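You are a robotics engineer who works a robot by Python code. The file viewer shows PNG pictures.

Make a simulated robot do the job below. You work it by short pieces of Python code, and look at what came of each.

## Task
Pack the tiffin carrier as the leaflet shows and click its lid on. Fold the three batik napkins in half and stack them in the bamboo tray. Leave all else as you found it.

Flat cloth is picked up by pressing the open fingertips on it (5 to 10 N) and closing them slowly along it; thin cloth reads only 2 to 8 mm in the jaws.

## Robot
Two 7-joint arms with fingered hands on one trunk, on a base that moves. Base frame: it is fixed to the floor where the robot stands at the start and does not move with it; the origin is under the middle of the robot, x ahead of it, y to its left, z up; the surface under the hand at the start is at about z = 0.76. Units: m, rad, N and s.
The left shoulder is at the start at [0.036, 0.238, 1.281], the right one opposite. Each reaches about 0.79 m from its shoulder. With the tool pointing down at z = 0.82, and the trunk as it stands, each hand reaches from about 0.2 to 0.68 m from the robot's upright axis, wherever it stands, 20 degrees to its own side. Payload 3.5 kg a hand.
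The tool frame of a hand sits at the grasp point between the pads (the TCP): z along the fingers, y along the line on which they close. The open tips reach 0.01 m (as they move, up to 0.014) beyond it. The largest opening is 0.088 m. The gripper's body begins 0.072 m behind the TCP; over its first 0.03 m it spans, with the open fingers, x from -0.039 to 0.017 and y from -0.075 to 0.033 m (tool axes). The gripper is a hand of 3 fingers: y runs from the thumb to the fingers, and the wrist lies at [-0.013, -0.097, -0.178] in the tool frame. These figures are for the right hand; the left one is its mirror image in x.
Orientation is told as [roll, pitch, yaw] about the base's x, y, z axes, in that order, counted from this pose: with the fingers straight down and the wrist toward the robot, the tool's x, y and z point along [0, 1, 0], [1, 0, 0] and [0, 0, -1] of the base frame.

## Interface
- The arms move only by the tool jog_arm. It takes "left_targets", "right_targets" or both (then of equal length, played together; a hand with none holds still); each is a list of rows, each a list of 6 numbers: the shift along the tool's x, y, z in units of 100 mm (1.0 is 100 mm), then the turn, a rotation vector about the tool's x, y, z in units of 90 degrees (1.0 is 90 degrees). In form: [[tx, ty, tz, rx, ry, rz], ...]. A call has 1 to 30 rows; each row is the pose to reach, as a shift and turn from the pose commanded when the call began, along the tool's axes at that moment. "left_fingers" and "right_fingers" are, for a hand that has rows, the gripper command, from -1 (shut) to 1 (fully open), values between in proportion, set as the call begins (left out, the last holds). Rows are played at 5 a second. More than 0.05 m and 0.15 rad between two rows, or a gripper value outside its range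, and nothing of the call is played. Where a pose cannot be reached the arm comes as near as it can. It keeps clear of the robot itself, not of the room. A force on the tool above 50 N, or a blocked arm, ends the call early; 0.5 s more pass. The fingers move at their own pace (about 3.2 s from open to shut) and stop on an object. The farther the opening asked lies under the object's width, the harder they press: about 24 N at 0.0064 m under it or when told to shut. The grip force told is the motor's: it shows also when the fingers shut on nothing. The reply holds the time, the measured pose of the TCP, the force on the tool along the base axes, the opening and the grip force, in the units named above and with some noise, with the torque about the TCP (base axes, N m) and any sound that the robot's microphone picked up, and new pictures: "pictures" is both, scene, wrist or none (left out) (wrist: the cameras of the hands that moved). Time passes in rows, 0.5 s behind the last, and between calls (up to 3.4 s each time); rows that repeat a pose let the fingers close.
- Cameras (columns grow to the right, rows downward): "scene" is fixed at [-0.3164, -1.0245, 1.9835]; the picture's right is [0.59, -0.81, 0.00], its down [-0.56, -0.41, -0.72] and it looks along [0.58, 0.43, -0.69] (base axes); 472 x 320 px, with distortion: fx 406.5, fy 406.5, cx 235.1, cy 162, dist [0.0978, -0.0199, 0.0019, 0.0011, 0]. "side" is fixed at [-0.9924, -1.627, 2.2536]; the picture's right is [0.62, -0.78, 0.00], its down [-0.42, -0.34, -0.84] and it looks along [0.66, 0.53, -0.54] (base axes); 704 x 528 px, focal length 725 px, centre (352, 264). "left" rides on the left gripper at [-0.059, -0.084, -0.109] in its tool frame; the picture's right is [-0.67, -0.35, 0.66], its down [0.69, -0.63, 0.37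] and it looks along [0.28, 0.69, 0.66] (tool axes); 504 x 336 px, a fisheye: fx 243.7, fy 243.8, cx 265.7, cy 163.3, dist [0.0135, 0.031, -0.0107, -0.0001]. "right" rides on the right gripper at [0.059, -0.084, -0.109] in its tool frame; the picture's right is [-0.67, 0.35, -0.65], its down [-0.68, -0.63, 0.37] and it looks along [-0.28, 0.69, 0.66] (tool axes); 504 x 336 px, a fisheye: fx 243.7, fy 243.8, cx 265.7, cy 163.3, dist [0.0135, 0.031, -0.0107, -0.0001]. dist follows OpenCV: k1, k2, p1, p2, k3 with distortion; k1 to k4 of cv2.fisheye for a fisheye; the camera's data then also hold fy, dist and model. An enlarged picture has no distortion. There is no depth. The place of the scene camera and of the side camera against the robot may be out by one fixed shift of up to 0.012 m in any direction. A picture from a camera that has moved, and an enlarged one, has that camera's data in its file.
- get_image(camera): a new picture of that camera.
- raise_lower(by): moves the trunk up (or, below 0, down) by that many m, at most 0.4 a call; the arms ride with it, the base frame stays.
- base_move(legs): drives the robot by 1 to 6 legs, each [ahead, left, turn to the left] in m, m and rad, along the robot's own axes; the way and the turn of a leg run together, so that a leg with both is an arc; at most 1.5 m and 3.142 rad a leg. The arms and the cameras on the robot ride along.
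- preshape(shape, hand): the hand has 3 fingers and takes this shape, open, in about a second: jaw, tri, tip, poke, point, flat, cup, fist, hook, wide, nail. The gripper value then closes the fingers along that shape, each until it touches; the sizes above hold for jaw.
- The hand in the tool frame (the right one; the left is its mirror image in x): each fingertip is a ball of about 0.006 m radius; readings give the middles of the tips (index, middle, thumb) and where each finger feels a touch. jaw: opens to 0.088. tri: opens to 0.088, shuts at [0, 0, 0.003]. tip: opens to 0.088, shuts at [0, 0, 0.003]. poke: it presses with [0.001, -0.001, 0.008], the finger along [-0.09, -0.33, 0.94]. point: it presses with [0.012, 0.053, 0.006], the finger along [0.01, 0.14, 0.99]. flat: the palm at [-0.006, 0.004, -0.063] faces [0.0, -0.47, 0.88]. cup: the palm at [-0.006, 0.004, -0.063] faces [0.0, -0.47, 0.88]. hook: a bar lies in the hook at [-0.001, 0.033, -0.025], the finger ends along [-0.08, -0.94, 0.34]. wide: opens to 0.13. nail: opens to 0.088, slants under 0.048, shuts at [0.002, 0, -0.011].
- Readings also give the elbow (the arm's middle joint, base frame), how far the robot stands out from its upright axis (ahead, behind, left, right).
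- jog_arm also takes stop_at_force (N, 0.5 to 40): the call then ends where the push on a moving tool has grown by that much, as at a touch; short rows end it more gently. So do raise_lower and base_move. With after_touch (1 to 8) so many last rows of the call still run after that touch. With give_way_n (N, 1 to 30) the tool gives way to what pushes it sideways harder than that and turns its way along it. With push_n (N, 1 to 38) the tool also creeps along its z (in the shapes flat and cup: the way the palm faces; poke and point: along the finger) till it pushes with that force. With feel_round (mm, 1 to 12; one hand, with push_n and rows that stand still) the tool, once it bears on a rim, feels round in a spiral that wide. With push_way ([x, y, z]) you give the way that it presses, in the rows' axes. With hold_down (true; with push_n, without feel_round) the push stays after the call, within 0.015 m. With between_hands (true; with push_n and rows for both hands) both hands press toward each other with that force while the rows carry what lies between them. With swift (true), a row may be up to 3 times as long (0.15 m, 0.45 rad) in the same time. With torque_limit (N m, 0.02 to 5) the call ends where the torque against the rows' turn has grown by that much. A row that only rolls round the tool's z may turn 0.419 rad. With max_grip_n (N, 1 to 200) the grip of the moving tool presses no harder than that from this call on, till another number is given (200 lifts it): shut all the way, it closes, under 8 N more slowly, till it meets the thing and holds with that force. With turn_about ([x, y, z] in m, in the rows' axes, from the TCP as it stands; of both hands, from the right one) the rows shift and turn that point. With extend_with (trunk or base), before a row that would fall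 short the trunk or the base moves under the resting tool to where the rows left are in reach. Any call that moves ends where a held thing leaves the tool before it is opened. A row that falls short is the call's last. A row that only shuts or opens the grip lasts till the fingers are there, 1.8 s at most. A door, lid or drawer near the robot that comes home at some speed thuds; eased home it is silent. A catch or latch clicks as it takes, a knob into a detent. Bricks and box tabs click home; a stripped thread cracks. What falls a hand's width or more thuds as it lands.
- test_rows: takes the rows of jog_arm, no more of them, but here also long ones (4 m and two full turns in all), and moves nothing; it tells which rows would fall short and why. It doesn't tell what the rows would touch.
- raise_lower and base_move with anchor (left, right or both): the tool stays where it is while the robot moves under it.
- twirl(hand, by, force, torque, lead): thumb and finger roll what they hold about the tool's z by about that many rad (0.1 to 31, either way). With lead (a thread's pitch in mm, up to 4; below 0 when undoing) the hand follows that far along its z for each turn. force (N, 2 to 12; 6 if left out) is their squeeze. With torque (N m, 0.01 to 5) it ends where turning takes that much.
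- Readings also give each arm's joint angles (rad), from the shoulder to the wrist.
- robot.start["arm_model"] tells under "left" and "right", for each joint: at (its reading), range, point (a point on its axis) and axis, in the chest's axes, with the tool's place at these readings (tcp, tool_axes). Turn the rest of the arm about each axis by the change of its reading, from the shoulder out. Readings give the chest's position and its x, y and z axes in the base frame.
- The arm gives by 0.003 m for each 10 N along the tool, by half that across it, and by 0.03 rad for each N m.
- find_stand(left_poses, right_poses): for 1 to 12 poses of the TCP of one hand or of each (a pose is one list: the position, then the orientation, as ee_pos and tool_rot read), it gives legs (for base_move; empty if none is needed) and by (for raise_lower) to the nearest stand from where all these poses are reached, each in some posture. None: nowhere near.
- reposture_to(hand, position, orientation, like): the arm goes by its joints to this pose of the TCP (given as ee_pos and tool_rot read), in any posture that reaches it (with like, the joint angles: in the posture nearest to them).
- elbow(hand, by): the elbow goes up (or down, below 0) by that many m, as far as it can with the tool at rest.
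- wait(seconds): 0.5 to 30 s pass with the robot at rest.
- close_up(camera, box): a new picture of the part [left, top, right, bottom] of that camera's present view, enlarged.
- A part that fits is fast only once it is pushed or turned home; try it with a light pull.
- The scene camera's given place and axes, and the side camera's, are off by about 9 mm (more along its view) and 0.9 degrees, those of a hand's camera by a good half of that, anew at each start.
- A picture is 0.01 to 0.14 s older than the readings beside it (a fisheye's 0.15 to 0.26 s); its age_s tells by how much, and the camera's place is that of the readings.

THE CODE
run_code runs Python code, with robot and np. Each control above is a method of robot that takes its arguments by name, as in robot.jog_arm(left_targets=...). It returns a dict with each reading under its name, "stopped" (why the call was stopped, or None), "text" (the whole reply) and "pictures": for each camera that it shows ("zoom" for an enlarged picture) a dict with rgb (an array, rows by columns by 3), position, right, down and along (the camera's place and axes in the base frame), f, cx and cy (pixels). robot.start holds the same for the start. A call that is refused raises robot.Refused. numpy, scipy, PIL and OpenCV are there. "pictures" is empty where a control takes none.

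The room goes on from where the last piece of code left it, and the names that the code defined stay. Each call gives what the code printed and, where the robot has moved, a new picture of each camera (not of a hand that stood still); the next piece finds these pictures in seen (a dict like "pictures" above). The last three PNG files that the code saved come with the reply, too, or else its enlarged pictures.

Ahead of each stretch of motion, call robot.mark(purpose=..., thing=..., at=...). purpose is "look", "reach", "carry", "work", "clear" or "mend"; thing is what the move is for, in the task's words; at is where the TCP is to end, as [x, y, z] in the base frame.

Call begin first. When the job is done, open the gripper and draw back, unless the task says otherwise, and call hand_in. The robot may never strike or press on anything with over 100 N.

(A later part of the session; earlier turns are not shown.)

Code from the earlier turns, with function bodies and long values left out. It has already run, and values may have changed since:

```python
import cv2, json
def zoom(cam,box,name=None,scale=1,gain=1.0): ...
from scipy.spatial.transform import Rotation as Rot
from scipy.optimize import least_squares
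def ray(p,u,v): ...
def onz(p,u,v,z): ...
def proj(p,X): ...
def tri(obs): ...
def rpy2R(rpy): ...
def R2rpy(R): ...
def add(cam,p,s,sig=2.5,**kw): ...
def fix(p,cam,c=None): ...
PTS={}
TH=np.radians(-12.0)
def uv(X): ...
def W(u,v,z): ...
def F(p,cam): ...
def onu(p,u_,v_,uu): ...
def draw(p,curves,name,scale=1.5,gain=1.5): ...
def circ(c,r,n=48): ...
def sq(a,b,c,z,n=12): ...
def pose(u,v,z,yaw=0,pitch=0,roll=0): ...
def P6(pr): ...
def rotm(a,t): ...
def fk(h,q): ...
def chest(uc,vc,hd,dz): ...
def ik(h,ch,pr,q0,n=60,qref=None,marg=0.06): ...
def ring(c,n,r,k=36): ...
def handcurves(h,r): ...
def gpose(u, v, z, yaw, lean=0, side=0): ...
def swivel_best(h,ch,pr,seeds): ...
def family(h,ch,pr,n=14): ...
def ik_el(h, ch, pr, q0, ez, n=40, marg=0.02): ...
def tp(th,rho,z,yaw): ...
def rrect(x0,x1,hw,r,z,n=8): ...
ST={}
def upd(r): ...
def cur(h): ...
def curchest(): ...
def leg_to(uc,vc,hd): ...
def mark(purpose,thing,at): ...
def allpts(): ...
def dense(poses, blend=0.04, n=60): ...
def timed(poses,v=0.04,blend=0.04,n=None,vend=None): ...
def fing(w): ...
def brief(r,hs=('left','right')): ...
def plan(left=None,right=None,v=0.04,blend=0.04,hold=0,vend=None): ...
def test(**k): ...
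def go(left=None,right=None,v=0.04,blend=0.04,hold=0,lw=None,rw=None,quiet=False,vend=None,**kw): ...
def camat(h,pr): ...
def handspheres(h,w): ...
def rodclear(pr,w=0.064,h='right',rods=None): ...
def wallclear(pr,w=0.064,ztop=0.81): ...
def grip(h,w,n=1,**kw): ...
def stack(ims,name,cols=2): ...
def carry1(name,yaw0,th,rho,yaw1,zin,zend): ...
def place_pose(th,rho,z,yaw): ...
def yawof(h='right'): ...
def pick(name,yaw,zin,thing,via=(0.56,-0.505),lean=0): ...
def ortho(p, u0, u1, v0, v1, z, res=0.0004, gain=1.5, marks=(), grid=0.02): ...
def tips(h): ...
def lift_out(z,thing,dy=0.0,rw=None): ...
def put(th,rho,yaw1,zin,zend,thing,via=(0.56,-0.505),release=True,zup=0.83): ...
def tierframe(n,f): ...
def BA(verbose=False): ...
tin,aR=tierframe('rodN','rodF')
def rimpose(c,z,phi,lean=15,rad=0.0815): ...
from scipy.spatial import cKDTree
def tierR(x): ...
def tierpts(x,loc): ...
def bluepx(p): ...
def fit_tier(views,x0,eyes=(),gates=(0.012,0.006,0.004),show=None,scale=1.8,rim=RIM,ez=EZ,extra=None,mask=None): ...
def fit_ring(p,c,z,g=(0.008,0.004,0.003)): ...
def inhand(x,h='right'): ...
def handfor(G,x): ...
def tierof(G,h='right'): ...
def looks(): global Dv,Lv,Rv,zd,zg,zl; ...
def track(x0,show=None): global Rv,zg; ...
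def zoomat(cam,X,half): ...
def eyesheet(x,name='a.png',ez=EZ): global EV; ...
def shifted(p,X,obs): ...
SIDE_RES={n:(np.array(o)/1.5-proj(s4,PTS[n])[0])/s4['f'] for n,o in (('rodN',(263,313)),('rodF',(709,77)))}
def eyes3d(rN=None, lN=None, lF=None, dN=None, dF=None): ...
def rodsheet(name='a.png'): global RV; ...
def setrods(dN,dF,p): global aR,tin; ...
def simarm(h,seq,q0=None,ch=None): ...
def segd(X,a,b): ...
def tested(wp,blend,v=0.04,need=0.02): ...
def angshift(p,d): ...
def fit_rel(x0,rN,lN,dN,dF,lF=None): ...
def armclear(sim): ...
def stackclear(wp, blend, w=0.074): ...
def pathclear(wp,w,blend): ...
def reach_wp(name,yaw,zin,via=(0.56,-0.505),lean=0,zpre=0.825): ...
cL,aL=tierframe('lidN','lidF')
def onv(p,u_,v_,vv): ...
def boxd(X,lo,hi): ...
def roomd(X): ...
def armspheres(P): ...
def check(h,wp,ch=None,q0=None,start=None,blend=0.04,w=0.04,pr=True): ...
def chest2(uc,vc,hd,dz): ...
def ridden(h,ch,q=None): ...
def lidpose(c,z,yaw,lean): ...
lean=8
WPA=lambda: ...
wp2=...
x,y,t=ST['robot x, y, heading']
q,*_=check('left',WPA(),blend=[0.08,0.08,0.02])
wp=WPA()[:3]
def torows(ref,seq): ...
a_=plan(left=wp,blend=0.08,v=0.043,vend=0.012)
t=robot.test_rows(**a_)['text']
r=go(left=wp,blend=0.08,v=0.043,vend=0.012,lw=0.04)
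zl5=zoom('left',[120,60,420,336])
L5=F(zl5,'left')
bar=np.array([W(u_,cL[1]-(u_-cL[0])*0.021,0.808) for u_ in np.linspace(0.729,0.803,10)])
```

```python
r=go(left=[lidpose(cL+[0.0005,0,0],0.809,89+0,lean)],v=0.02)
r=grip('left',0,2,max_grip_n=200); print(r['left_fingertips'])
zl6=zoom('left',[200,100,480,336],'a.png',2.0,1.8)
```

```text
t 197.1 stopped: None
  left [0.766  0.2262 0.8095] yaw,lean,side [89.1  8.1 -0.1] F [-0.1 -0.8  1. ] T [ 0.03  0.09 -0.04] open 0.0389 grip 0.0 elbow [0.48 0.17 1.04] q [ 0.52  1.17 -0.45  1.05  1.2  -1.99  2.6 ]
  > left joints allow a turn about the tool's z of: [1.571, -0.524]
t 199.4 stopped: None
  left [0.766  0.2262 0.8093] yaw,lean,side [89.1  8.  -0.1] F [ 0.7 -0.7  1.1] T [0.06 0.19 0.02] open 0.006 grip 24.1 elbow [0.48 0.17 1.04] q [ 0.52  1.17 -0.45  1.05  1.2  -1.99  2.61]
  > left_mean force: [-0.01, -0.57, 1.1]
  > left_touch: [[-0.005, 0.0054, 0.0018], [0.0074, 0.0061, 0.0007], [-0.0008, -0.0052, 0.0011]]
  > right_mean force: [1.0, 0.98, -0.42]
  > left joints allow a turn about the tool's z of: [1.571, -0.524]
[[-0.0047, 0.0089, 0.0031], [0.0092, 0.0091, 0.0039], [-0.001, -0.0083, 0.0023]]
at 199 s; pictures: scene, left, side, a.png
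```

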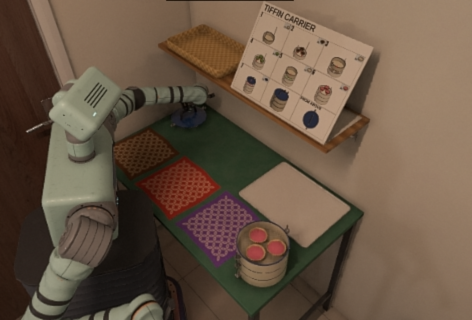

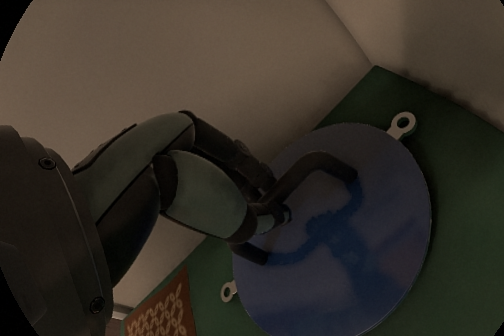

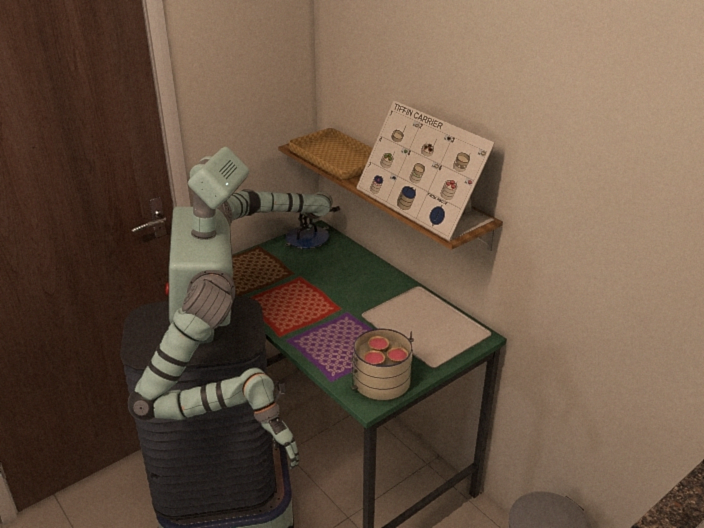

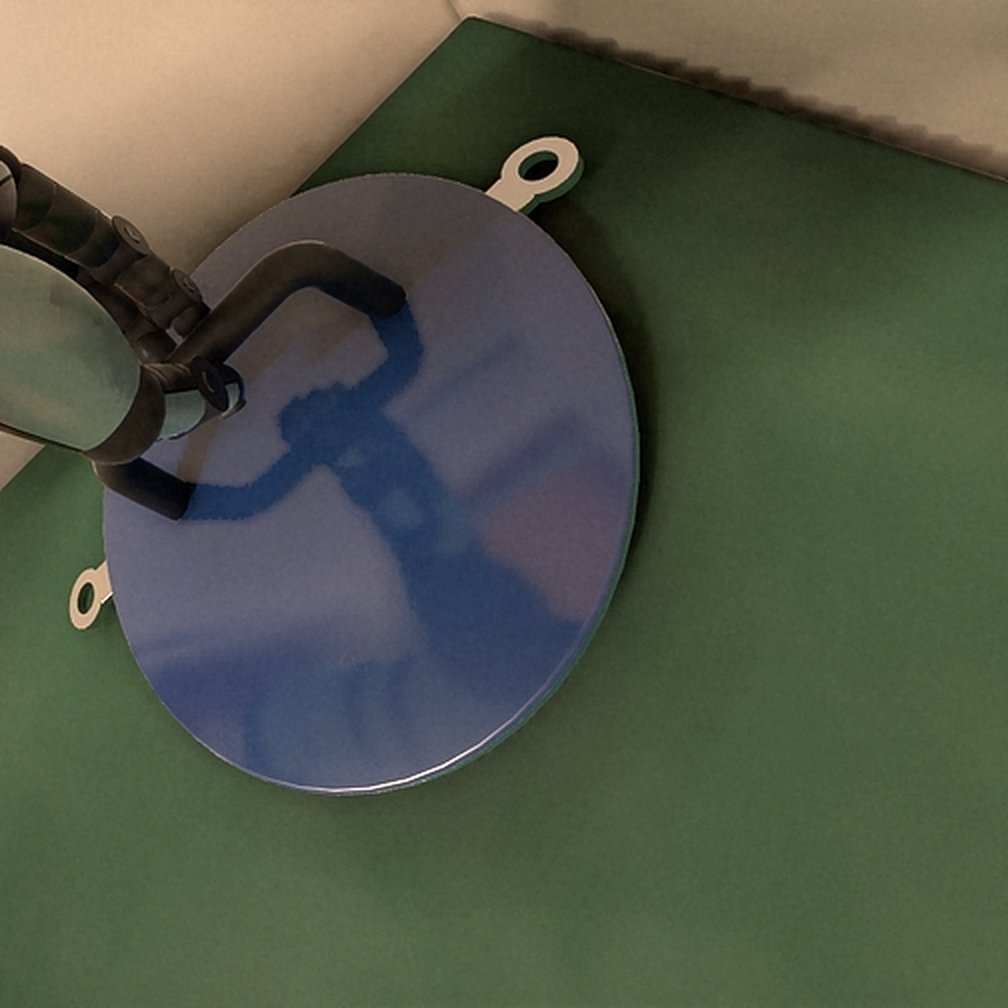

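```python
mark('carry','lid',W(tin[0],tin[1],0.937))
r=go(left=[lidpose(cL,0.835,89,lean),lidpose(cL+[-0.015,-0.055,0],0.852,84,lean)],v=0.025,blend=0.02,vend=0.02); print(r['left_fingertips'])
assert r['left_opening']>0.004 and 'left_touch' in r
zl7=zoom('left',[200,100,480,336],'b.png',1.4,1.8)
wp2=[gpose(0.71,0.03,0.87,35,lean),gpose(0.67,-0.2,0.91,-25,lean),gpose(0.57,-0.42,1.0,-80,lean),lidpose(tin,0.985,-90+aR,lean)]
q,A_,H_,e=check('left',wp2,blend=0.08)
a_=plan(left=wp2,blend=0.08,v=0.04,vend=0.005); print(len(a_['left_targets'])); t=robot.test_rows(**a_)['text']; print(t)
assert t.startswith('every row') and min(A_.values())>0.03
r=go(left=wp2,blend=0.08,v=0.04,vend=0.005); print(r['left_fingertips'])
zl8=zoom('left',[200,100,480,336],'a.png',2.0,1.8)
zd8=zoom('side',[340,295,430,390],'c.png',1.6,1.6)
```

```text
t 200.8 stopped: None
  left [0.7512 0.1709 0.8521] yaw,lean,side [83.9  8.3 -0.4] F [ 0.1  0.5 -0.7] T [-0.03  0.15 -0.08] open 0.0057 grip 24.0 elbow [0.47 0.18 1.06] q [ 0.47  1.23 -0.39  1.37  1.39 -2.28  2.83]
  > left_touch: [[-0.0053, 0.006, 0.0026], [0.0084, 0.0062, -0.0001], [-0.0014, -0.005, 0.001]]
  > left joints allow a turn about the tool's z of: [1.571, -0.175]
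[[-0.0047, 0.0089, 0.0031], [0.0088, 0.0086, 0.0033], [-0.001, -0.0083, 0.0023]]
left arm {'lwall': 0.06, 'shelf': 0.066} hand {} err 0.0001 margin 0.17(j7) |q6|min 1.26 q [ 1.4   0.19 -0.86  1.26  1.52 -1.26  0.28] elbow [ 0.5  -0.19  1.08]
32
Traceback (most recent call last):
  File "code83", line 8, in <module>
    a_=plan(left=wp2,blend=0.08,v=0.04,vend=0.005); print(len(a_['left_targets'])); t=robot.test_rows(**a_)['text']; print(t)
                                                                                      ~~~~~~~~~~~~~~~^^^^^^
Refused: the rows must be a list of 1 to 30 entries
at 201 s; pictures: scene, left, side, b.png
```

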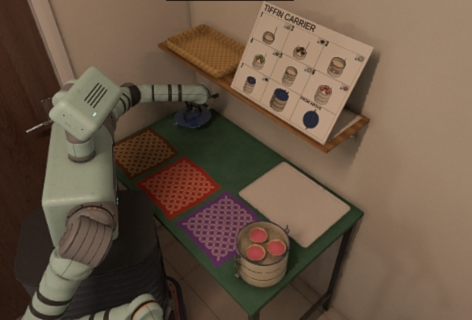

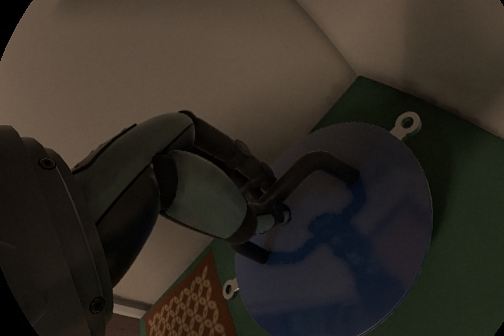

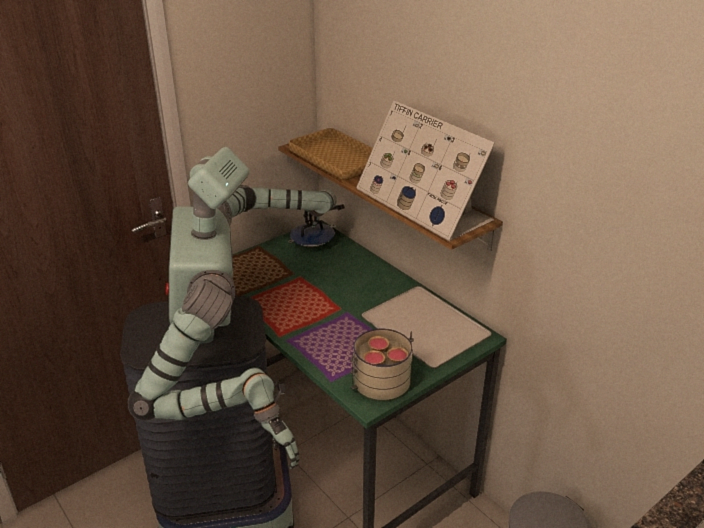

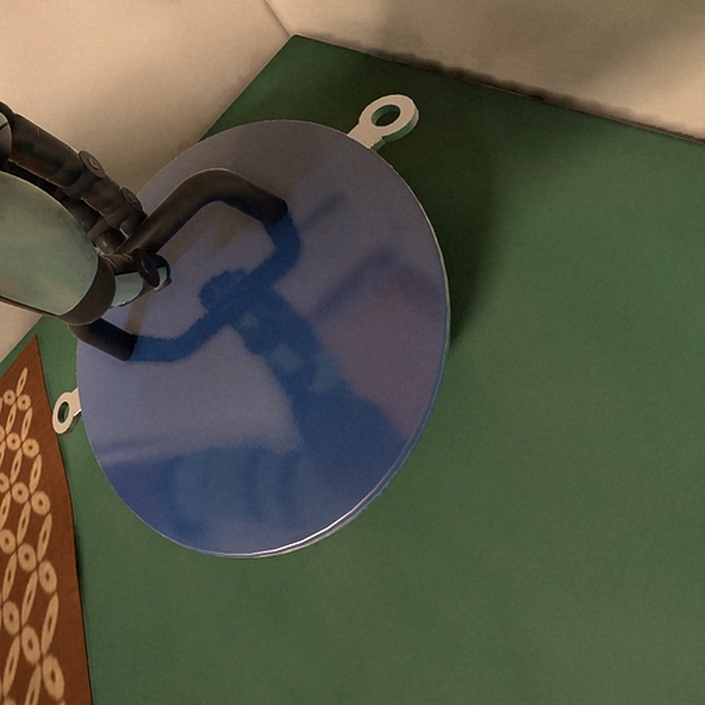

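```python
a_=plan(left=wp2,blend=0.08,v=0.043,vend=0.007); print(len(a_['left_targets'])); t=robot.test_rows(**a_)['text']; print(t)
assert t.startswith('every row')
r=go(left=wp2,blend=0.08,v=0.043,vend=0.007); print(r['left_fingertips'])
zl8=zoom('left',[200,100,480,336],'a.png',2.0,1.8)
zd8=zoom('side',[340,295,430,390],'c.png',1.6,1.6)
```

```text
29
every row is in reach
left fingertips at the last pose, as now bent (base frame): [[0.318, -0.673, 0.987], [0.33, -0.678, 0.987], [0.328, -0.659, 0.985]]
t 207.6 stopped: None
  left [ 0.4579 -0.5838  0.9883] yaw,lean,side [-99.9   8.3  -0.3] F [ 1.   2.1 -1.8] T [-0.23  0.17 -0.07] open 0.0038 grip 24.0 elbow [ 0.5  -0.19  1.08] q [ 1.4   0.21 -0.85  1.29  1.52 -1.27  0.3 ]
  > left_touch: [[-0.0048, 0.0069, -0.017], -, [-0.0001, -0.003, -0.0181]]
  > left joints allow a turn about the tool's z of: [0.873, -1.92]
[[-0.0049, -0.0005, -0.001], [0.0077, 0.0056, 0.0023], [0.0029, 0.0018, -0.0025]]
at 208 s; pictures: scene, left, side, a.png, c.png
```

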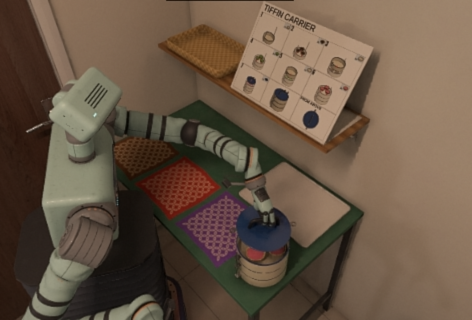

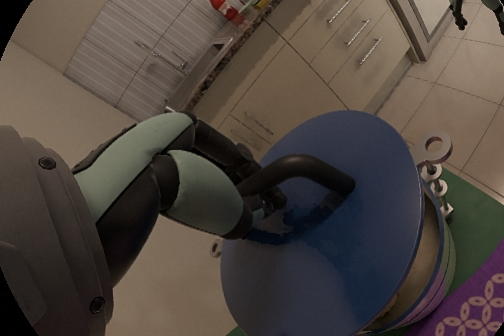

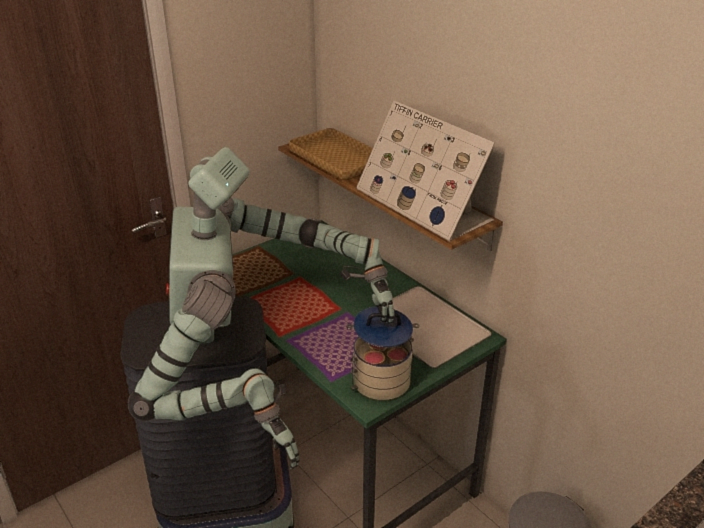

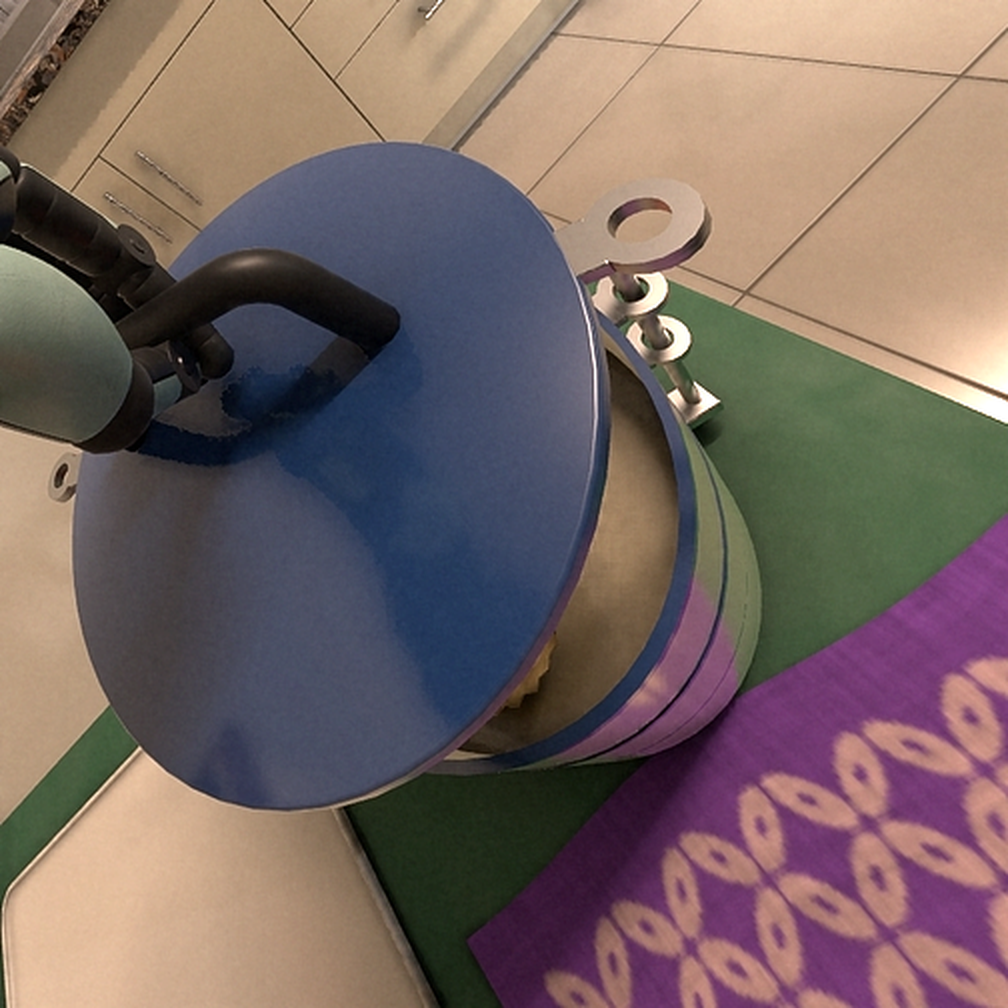

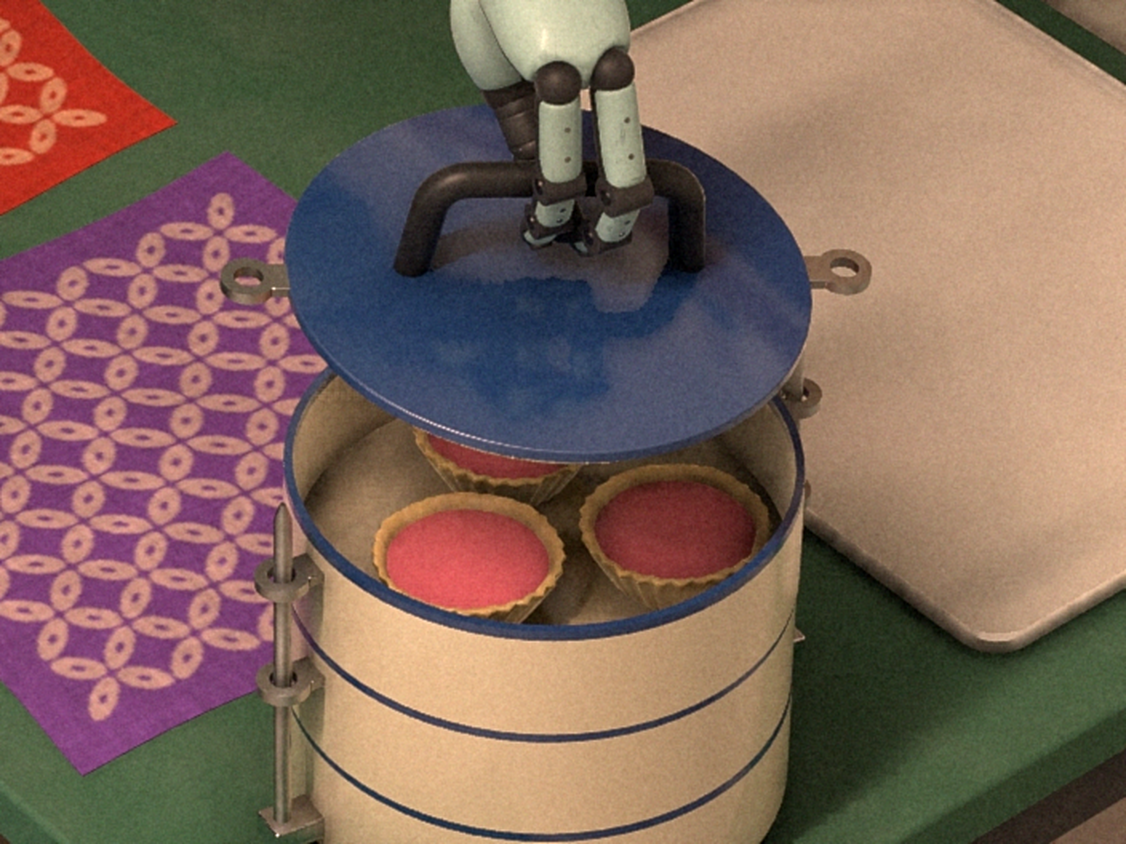

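```python
LE=0.0967; LRIM=circ([0,0,0],0.0843,720)
def fit_lid(x0,eyes,edge,show=None):
    def res(x):
        out=[]
        for p,sg,u_,v_ in eyes:
            X=tierpts(x,[sg*LE,0,0]); out.append((proj(p,X)[0]-[u_,v_])*((X[0]-p['position'])@p['along'])/p['f']/0.0003)
        for p,pts in edge:
            X=tierpts(x,LRIM); c=proj(p,X); b=np.array(pts,float); i=cKDTree(c).query(b)[1]
            t=c[(i+1)%len(c)]-c[i-1]; t/=np.linalg.norm(t,axis=1)[:,None]; d=b-c[i]
            out.append((d[:,0]*t[:,1]-d[:,1]*t[:,0])*((X-p['position'])@p['along'])[i]/p['f']/0.0007)
        return np.concatenate(out)
    s=least_squares(res,x0,x_scale=[.001]*3+[.01]*3); x=s.x
    print('lid',x[:3],'roll,pitch,yaw',np.degrees(x[3:]).round(2),'res',s.fun.round(1))
    for sg,n in ((-1,'rodN'),(1,'rodF')): print(n,'eyelet minus tip (mm)',(uv(tierpts(x,[sg*LE,0,0])[0]-PTS[n])*1000).round(1))
    return x
L8=F(zl8,'left'); D8=F(zd8,'side')
print(proj(D8,PTS['rodN'])*1.6)
xl=fit_lid([tin[0],tin[1],0.97,0,0.1,-0.5],[(L8,-1,638/2,218/2),(L8,1,62/2,474/2),(D8,-1,248/1.6,276/1.6),(D8,1,844/1.6,267/1.6)],
  [(L8,np.array([(400,141),(280,176),(72,540),(110,706),(280,808),(592,400),(545,610)])/2),(D8,np.array([(286,255),(811,290),(570,452),(420,119),(720,152),(370,392)])/1.6)])
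draw(L8,[tierpts(xl,LRIM[::10])]+[tierpts(xl,[s*LE,0,0]) for s in(-1,1)],'a.png',1.6); draw(D8,[tierpts(xl,LRIM[::10])]+[tierpts(xl,[s*LE,0,0]) for s in(-1,1)],'b.png',1.4)
G=inhand(xl,'left'); print(G)
```

```text
[[282.9271 505.4523]]
lid [ 0.4578 -0.5823  0.9697] roll,pitch,yaw [  4.18   4.62 -31.9 ] res [ 1.2 -0.4 -1.9  0.9  1.3  0.6  0.6  2.2  0.6  2.2  1.1  1.7  1.1  1.3  0.1 -0.  -0.2  1.6  2.3 -3.3 -0.2]
rodN eyelet minus tip (mm) [14.8 35.3 63.3]
rodF eyelet minus tip (mm) [-12.2 -32.1  47.7]
(array([-0.0003, -0.0041,  0.0182]), array([[ 0.9248,  0.378 ,  0.0424],
       [ 0.3578, -0.9024,  0.2403],
       [ 0.1291, -0.2071, -0.9698]]))
at 208 s; pictures: a.png, b.png
```

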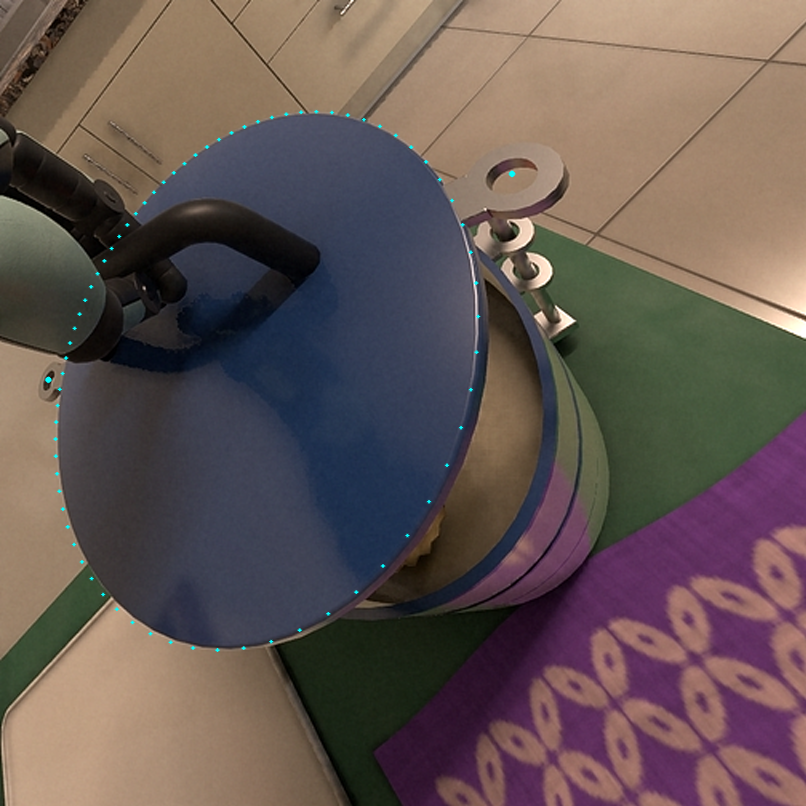

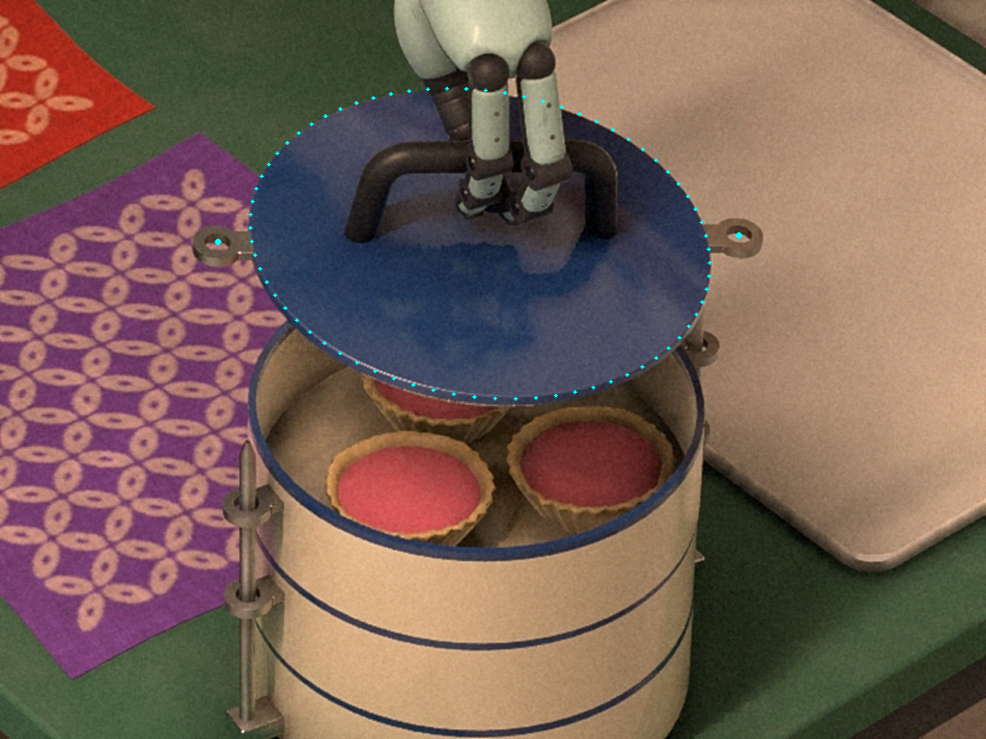

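```python
a=np.radians(aR)
wp=[handfor(G,[tin[0],tin[1],0.95,0,0,a]),handfor(G,[tin[0],tin[1],0.930,0,0,a])]
check('left',wp,blend=0.008)
r=go(left=wp,v=0.018,blend=0.008,vend=0.003); print(r['left_fingertips'])
def lidsheet(x,name='a.png'):
    global EV
    E=[tierpts(x,[sg*LE,0,0])[0] for sg in(-1,1)]; Rd=[PTS['rodN'],PTS['rodF']]
    EV=[zoomat('left',[E[0],Rd[0]],45),zoomat('left',[E[1],Rd[1]],35),zoomat('scene',E+Rd,27),zoomat('side',E+Rd,30)]
    ims=[]
    for p in EV:
        im=np.clip(p['rgb']*1.6,0,255).astype(np.uint8).copy()
        for X,col in [(e,(0,255,255)) for e in E]+[(t,(255,255,0)) for t in Rd]+[(e,(0,255,255)) for e in tierpts(x,LRIM[::30])]:
            q=proj(p,X)[0]-0.5
            if np.abs(q).max()<2000: cv2.circle(im,(int(q[0]*16),int(q[1]*16)),20,col,-1,cv2.LINE_AA,4)
        o=np.zeros((528,704,3),np.uint8); o[:im.shape[0],:im.shape[1]]=im; ims.append(o)
    stack(ims,name)
    print([(np.round(proj(p,E),0).tolist(),np.round(proj(p,Rd),0).tolist()) for p in EV])
xp=tierof(G,'left'); print(xp); lidsheet(xp)
zl9=zoom('left',[200,100,480,336]); L9=F(zl9,'left'); draw(L9,[tierpts(xp,LRIM[::10])]+[tierpts(xp,[s*LE,0,0]) for s in(-1,1)],'b.png',2.0)
```

```text
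left arm {} hand {'tiffin': 0.018} err 0.0001 margin 0.60(j2) |q6|min 1.23 q [ 1.27  0.2  -0.96  1.48  0.95 -1.25  0.89] elbow [ 0.49 -0.17  1.04]
t 210.2 stopped: None
  left [ 0.4557 -0.5829  0.9484] yaw,lean,side [-79.1  13.4   2.4] F [-0.3  1.2 -2.1] T [-0.04 -0.04  0.13] open 0.0029 grip 24.2 elbow [ 0.49 -0.17  1.04] q [ 1.26  0.2  -0.95  1.5   0.97 -1.26  0.88]
  > left_touch: [[-0.0039, 0.0073, -0.0174], -, [0.0008, -0.0031, -0.0175]]
  > left joints allow a turn about the tool's z of: [1.571, -1.222]
[[-0.0045, -0.0022, 0.0004], [0.0096, 0.0062, 0.0014], [0.0038, 0.0015, -0.002]]
[ 0.4563 -0.583   0.9297  0.0075  0.0047 -0.1876]
[([[191.0, 237.0], [-618.0, 596.0]], [[226.0, 289.0], [-574.0, 612.0]]), ([[1737.0, -451.0], [230.0, 217.0]], [[1801.0, -355.0], [312.0, 247.0]]), ([[86.0, 235.0], [391.0, 76.0]], [[89.0, 255.0], [389.0, 92.0]]), ([[98.0, 336.0], [612.0, 160.0]], [[101.0, 377.0], [611.0, 196.0]])]
at 210 s; pictures: scene, left, side, a.png, b.png
```

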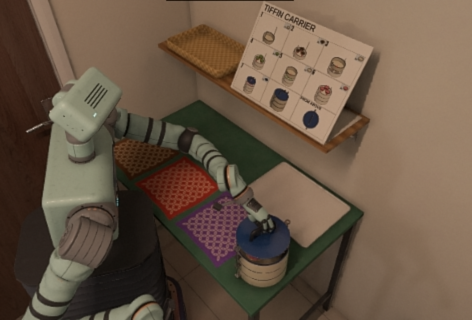

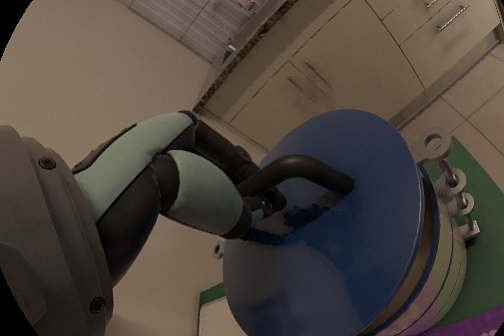

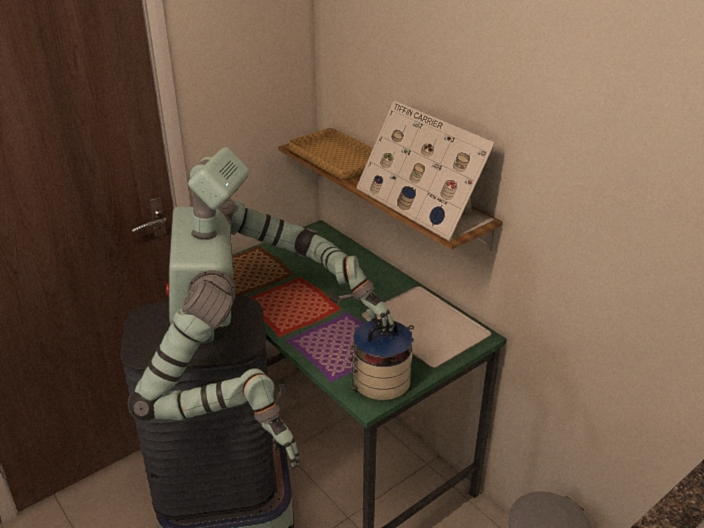

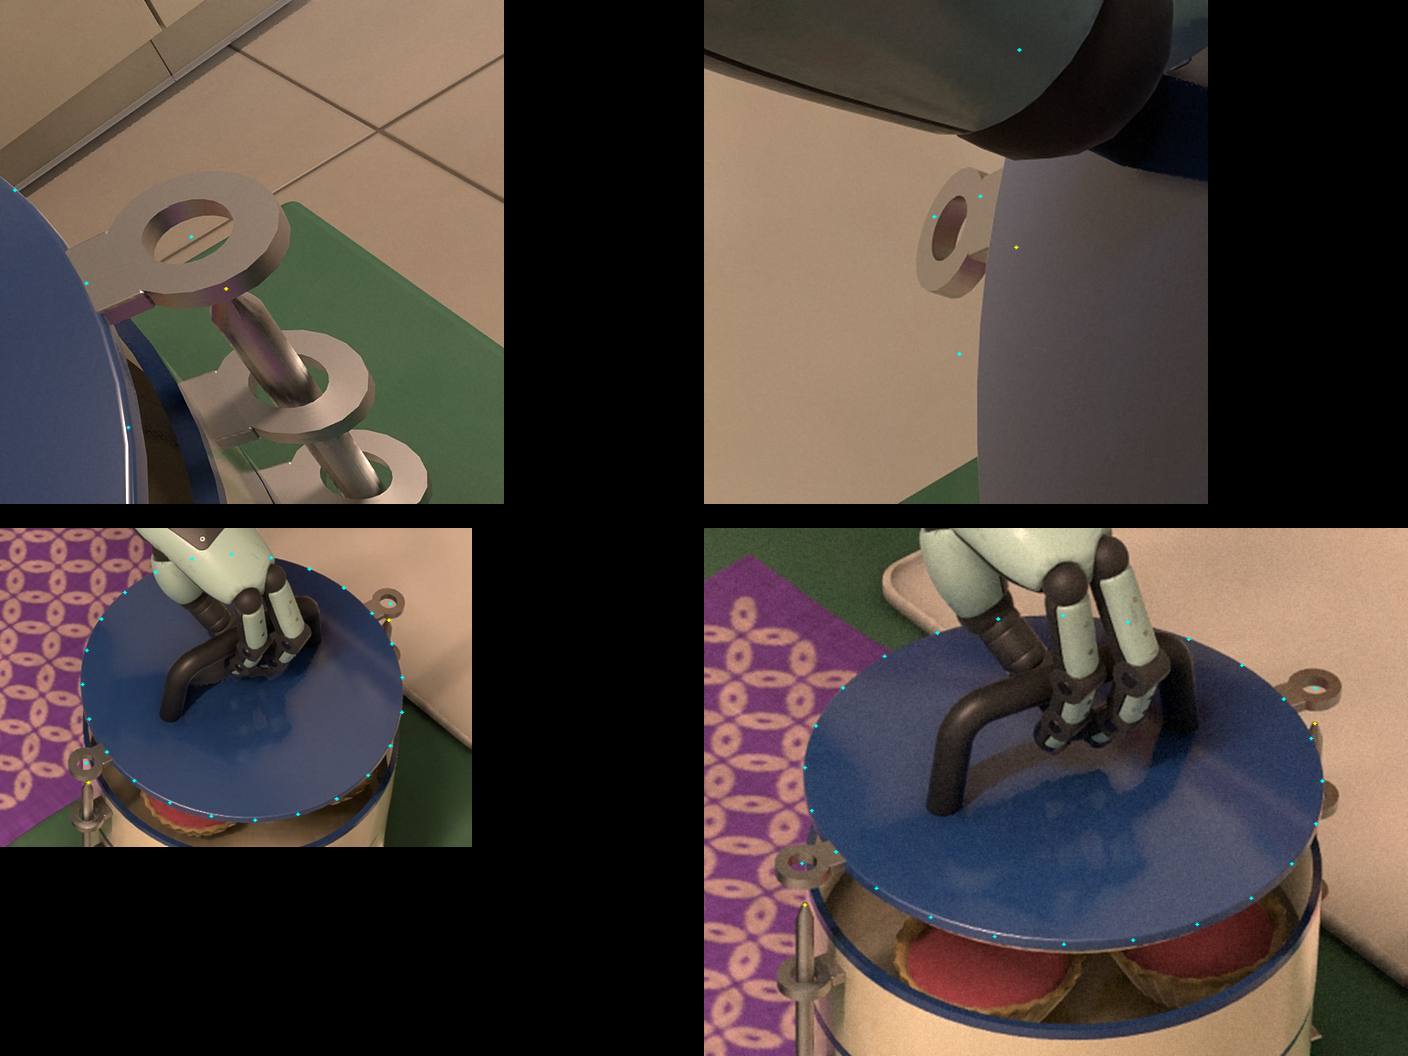

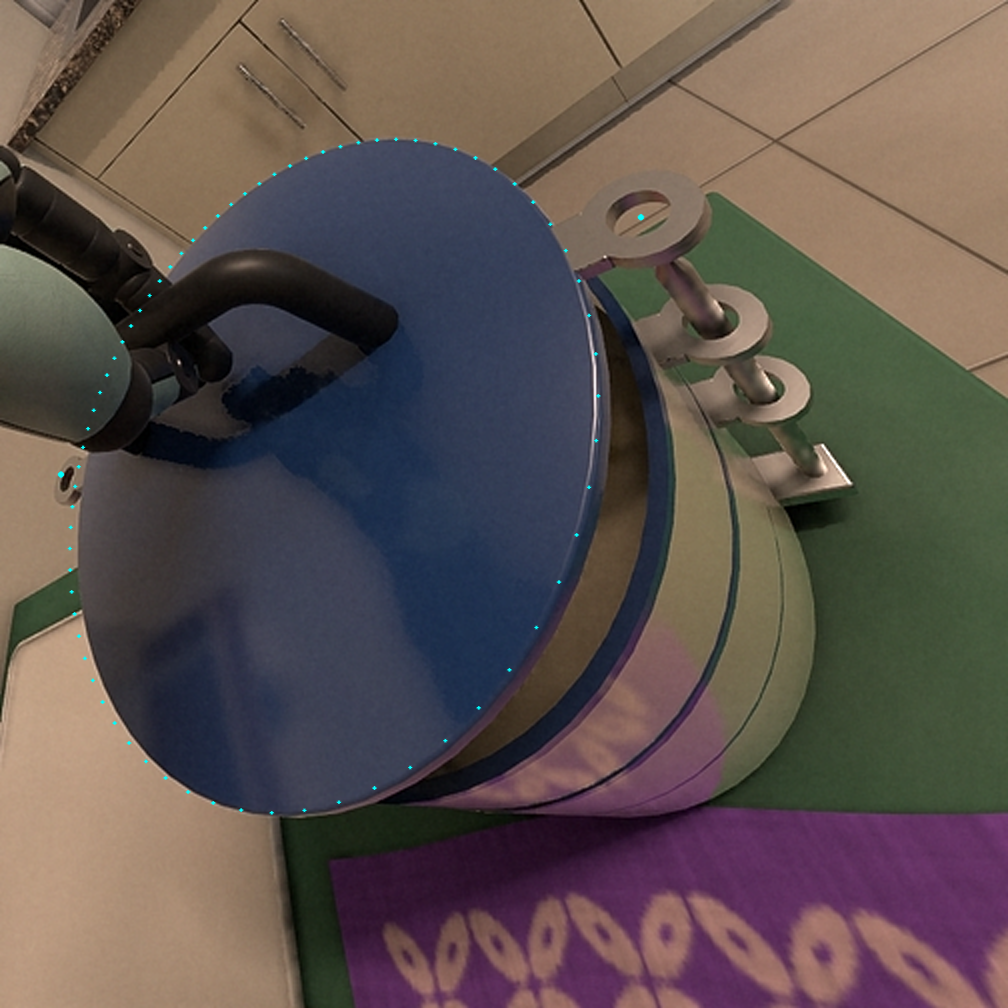

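```python
dd=(SIDE_RES['rodN']+SIDE_RES['rodF'])/2; Ds=angshift(EV[3],dd)
xl=fit_lid(xp,[(EV[0],-1,187,231),(EV[1],1,245,229),(Ds,-1,99,334),(Ds,1,611,157)],
  [(L9,np.array([(390,138),(270,176),(78,540),(115,712),(280,812),(596,400),(548,610)])/2),(Ds,np.array([(102,235),(619,252),(370,413),(233,105),(485,111),(226,387),(548,368)]))])
```

```text
lid [ 0.4563 -0.5825  0.9295] roll,pitch,yaw [ -0.08   0.97 -10.15] res [ 0.1 -0.4 -4.   0.3  0.7  0.1 -1.3  4.5 -0.1 -0.1  2.1  1.2  1.2  0.7  0.3  0.2 -0.3  0.1 -0.7 -1.3 -0.6  0.1]
rodN eyelet minus tip (mm) [ 0.1  1.2 16.9]
rodF eyelet minus tip (mm) [-0.3  1.6 13.6]
at 210 s; pictures: none, as the robot has not moved
```

```python
import inspect
print(xl, tin, aR)
print(cur('left'))
```

```text
[ 0.4563 -0.5825  0.9295 -0.0015  0.0169 -0.1772] [ 0.4564 -0.5839  0.9142] -10.233425646411622
(array([ 0.3246, -0.6649,  0.9484]), array([[ 0.9991, -0.0187,  0.0375],
       [-0.0095, -0.9726, -0.2324],
       [ 0.0408,  0.2319, -0.9719]]))
at 210 s; pictures: none, as the robot has not moved
```

```python
G=inhand(xl,'left'); a=np.radians(aR)
wp=[handfor(G,[tin[0],tin[1],0.926,0,0,a]),handfor(G,[tin[0],tin[1],0.908,0,0,a])]
mark('carry','lid',wp[-1][0])
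print(len(plan(left=wp,v=0.004,blend=0.001,vend=0.003)['left_targets']))
r=go(left=wp,v=0.004,blend=0.001,vend=0.003,stop_at_force=6)
x=tierof(G,'left'); print(x[:3],np.degrees(x[3:]))
lidsheet(x)
```

```text
7
t 212.0 stopped: None
  left [ 0.4555 -0.5849  0.9267] yaw,lean,side [-79.3  14.    3.4] F [-0.   1.5 -1.8] T [ 0.   -0.05  0.03] open 0.0029 grip 24.1 elbow [ 0.48 -0.17  1.03] q [ 1.23  0.19 -0.98  1.48  0.9  -1.21  0.87]
  > left_touch: [[-0.0041, 0.0076, -0.0177], -, [0.0013, -0.0029, -0.0176]]
  > left joints allow a turn about the tool's z of: [1.571, -1.047]
[ 0.4564 -0.5846  0.9078] [ -0.281   -0.1229 -10.0935]
[([[214.0, 281.0], [-601.0, 662.0]], [[199.0, 256.0], [-621.0, 657.0]]), ([[1768.0, -451.0], [290.0, 241.0]], [[1741.0, -495.0], [253.0, 232.0]]), ([[90.0, 246.0], [389.0, 82.0]], [[89.0, 237.0], [389.0, 75.0]]), ([[103.0, 368.0], [611.0, 185.0]], [[101.0, 351.0], [611.0, 169.0]])]
at 212 s; pictures: scene, left, side, a.png
```

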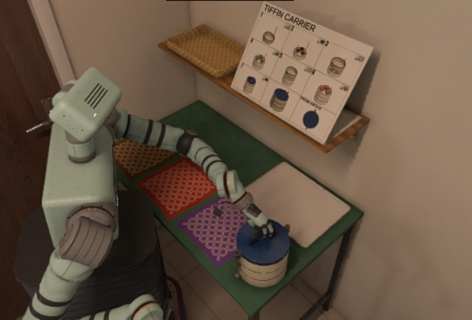

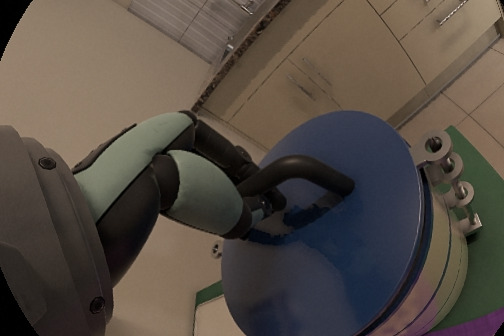

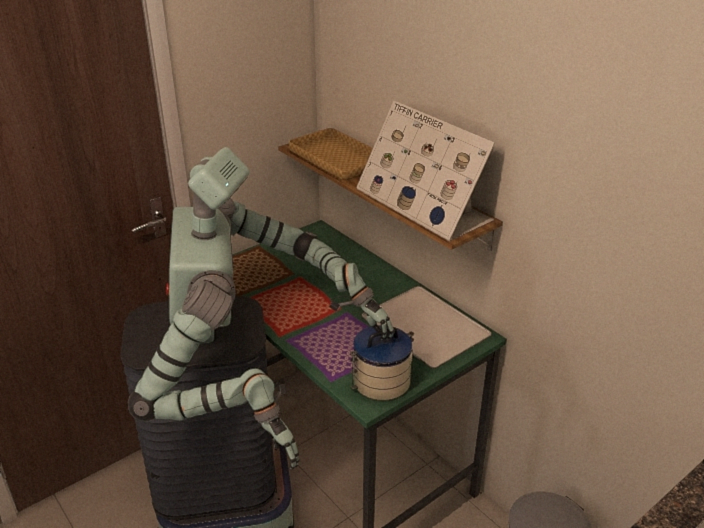

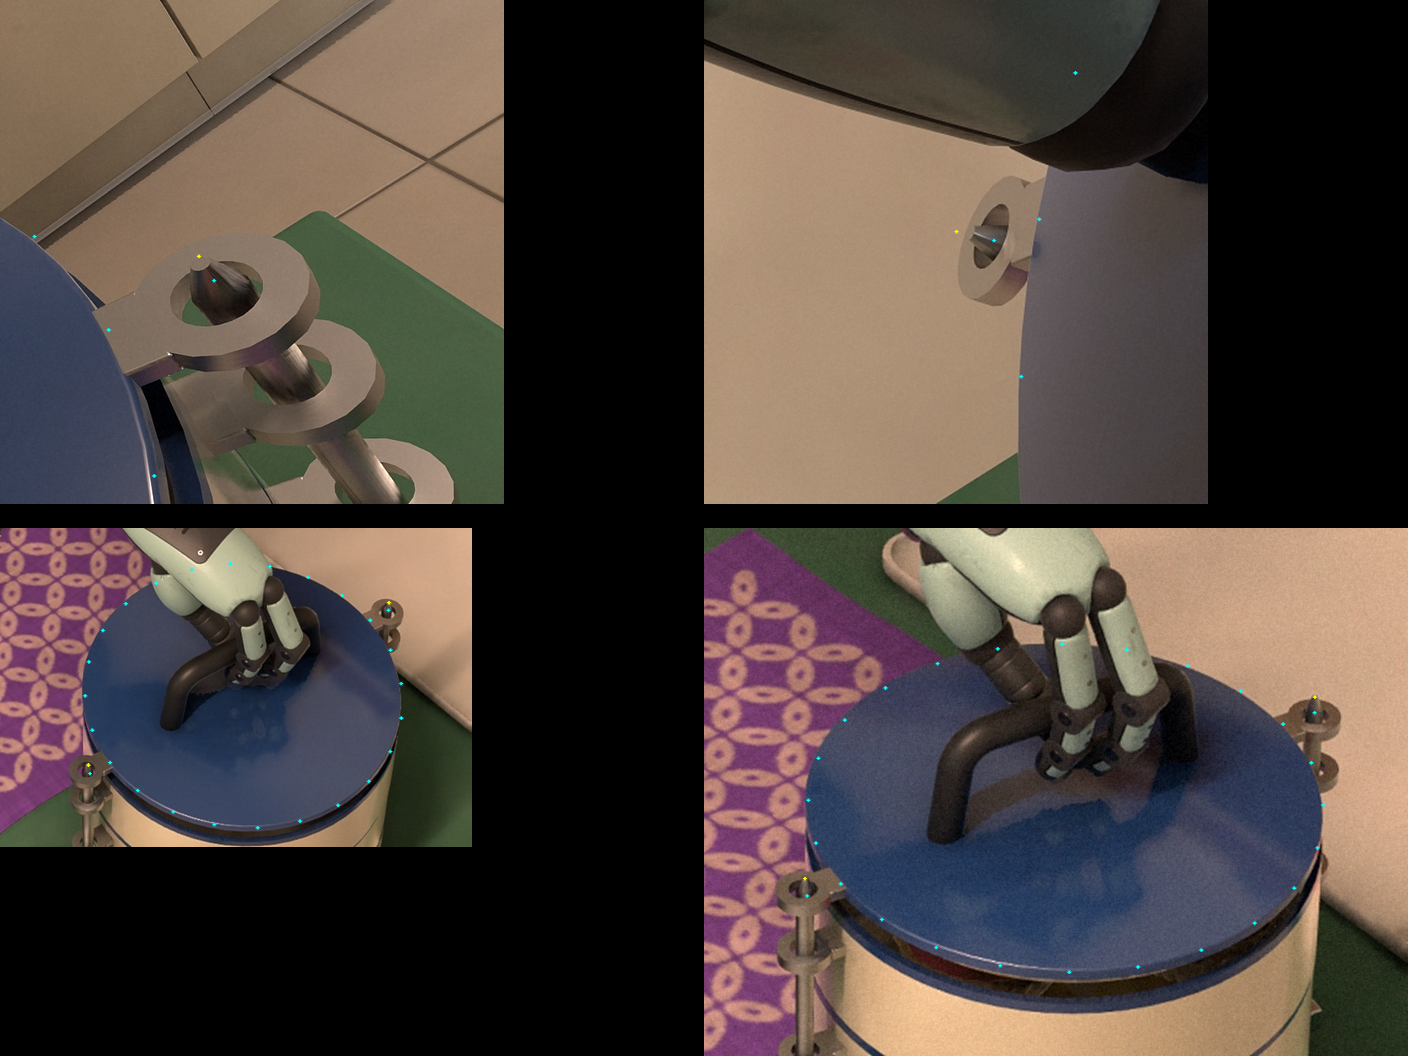

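```python
p,R=cur('left')
mark('work','lid',p-np.array([0,0,0.010]))
pw=(R.T@np.array([0,0,-1.])).round(4).tolist()
r=upd(robot.jog_arm(left_targets=[[0]*6]*12,push_n=18,push_way=pw)); brief(r,['left'])
x=tierof(G,'left'); print(x[:3],np.degrees(x[3:]))
lidsheet(x)
```

```text
t 213.5 stopped: stopped in row 5 (left hand): the held thing left the tool; the commanded pose is now the measured one
  left [ 0.4549 -0.5852  0.9124] yaw,lean,side [-79.3  14.    3.4] F [0.7 0.8 2.3] T [-0.06 -0.04 -0.02] open 0.0018 grip 24.0 elbow [ 0.48 -0.17  1.02] q [ 1.21  0.18 -1.    1.46  0.87 -1.18  0.85]
  > left_mean force: [0.75, 0.19, 1.46]
  > left_touch: [[-0.0031, 0.0078, -0.0219], -, -]
  > right_mean force: [0.89, -0.35, -0.16]
  > left joints allow a turn about the tool's z of: [1.396, -1.047]
  > stopped in row 5 (left hand): the held thing left the tool; the commanded pose is now the measured one
[ 0.4558 -0.585   0.8935] [ -0.281   -0.1229 -10.0935]
[([[242.0, 320.0], [-587.0, 708.0]], [[171.0, 231.0], [-658.0, 688.0]]), ([[1807.0, -438.0], [335.0, 251.0]], [[1681.0, -596.0], [208.0, 216.0]]), ([[90.0, 256.0], [386.0, 93.0]], [[88.0, 231.0], [389.0, 69.0]]), ([[103.0, 386.0], [608.0, 202.0]], [[101.0, 333.0], [611.0, 152.0]])]
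at 214 s; pictures: scene, left, side, a.png
```

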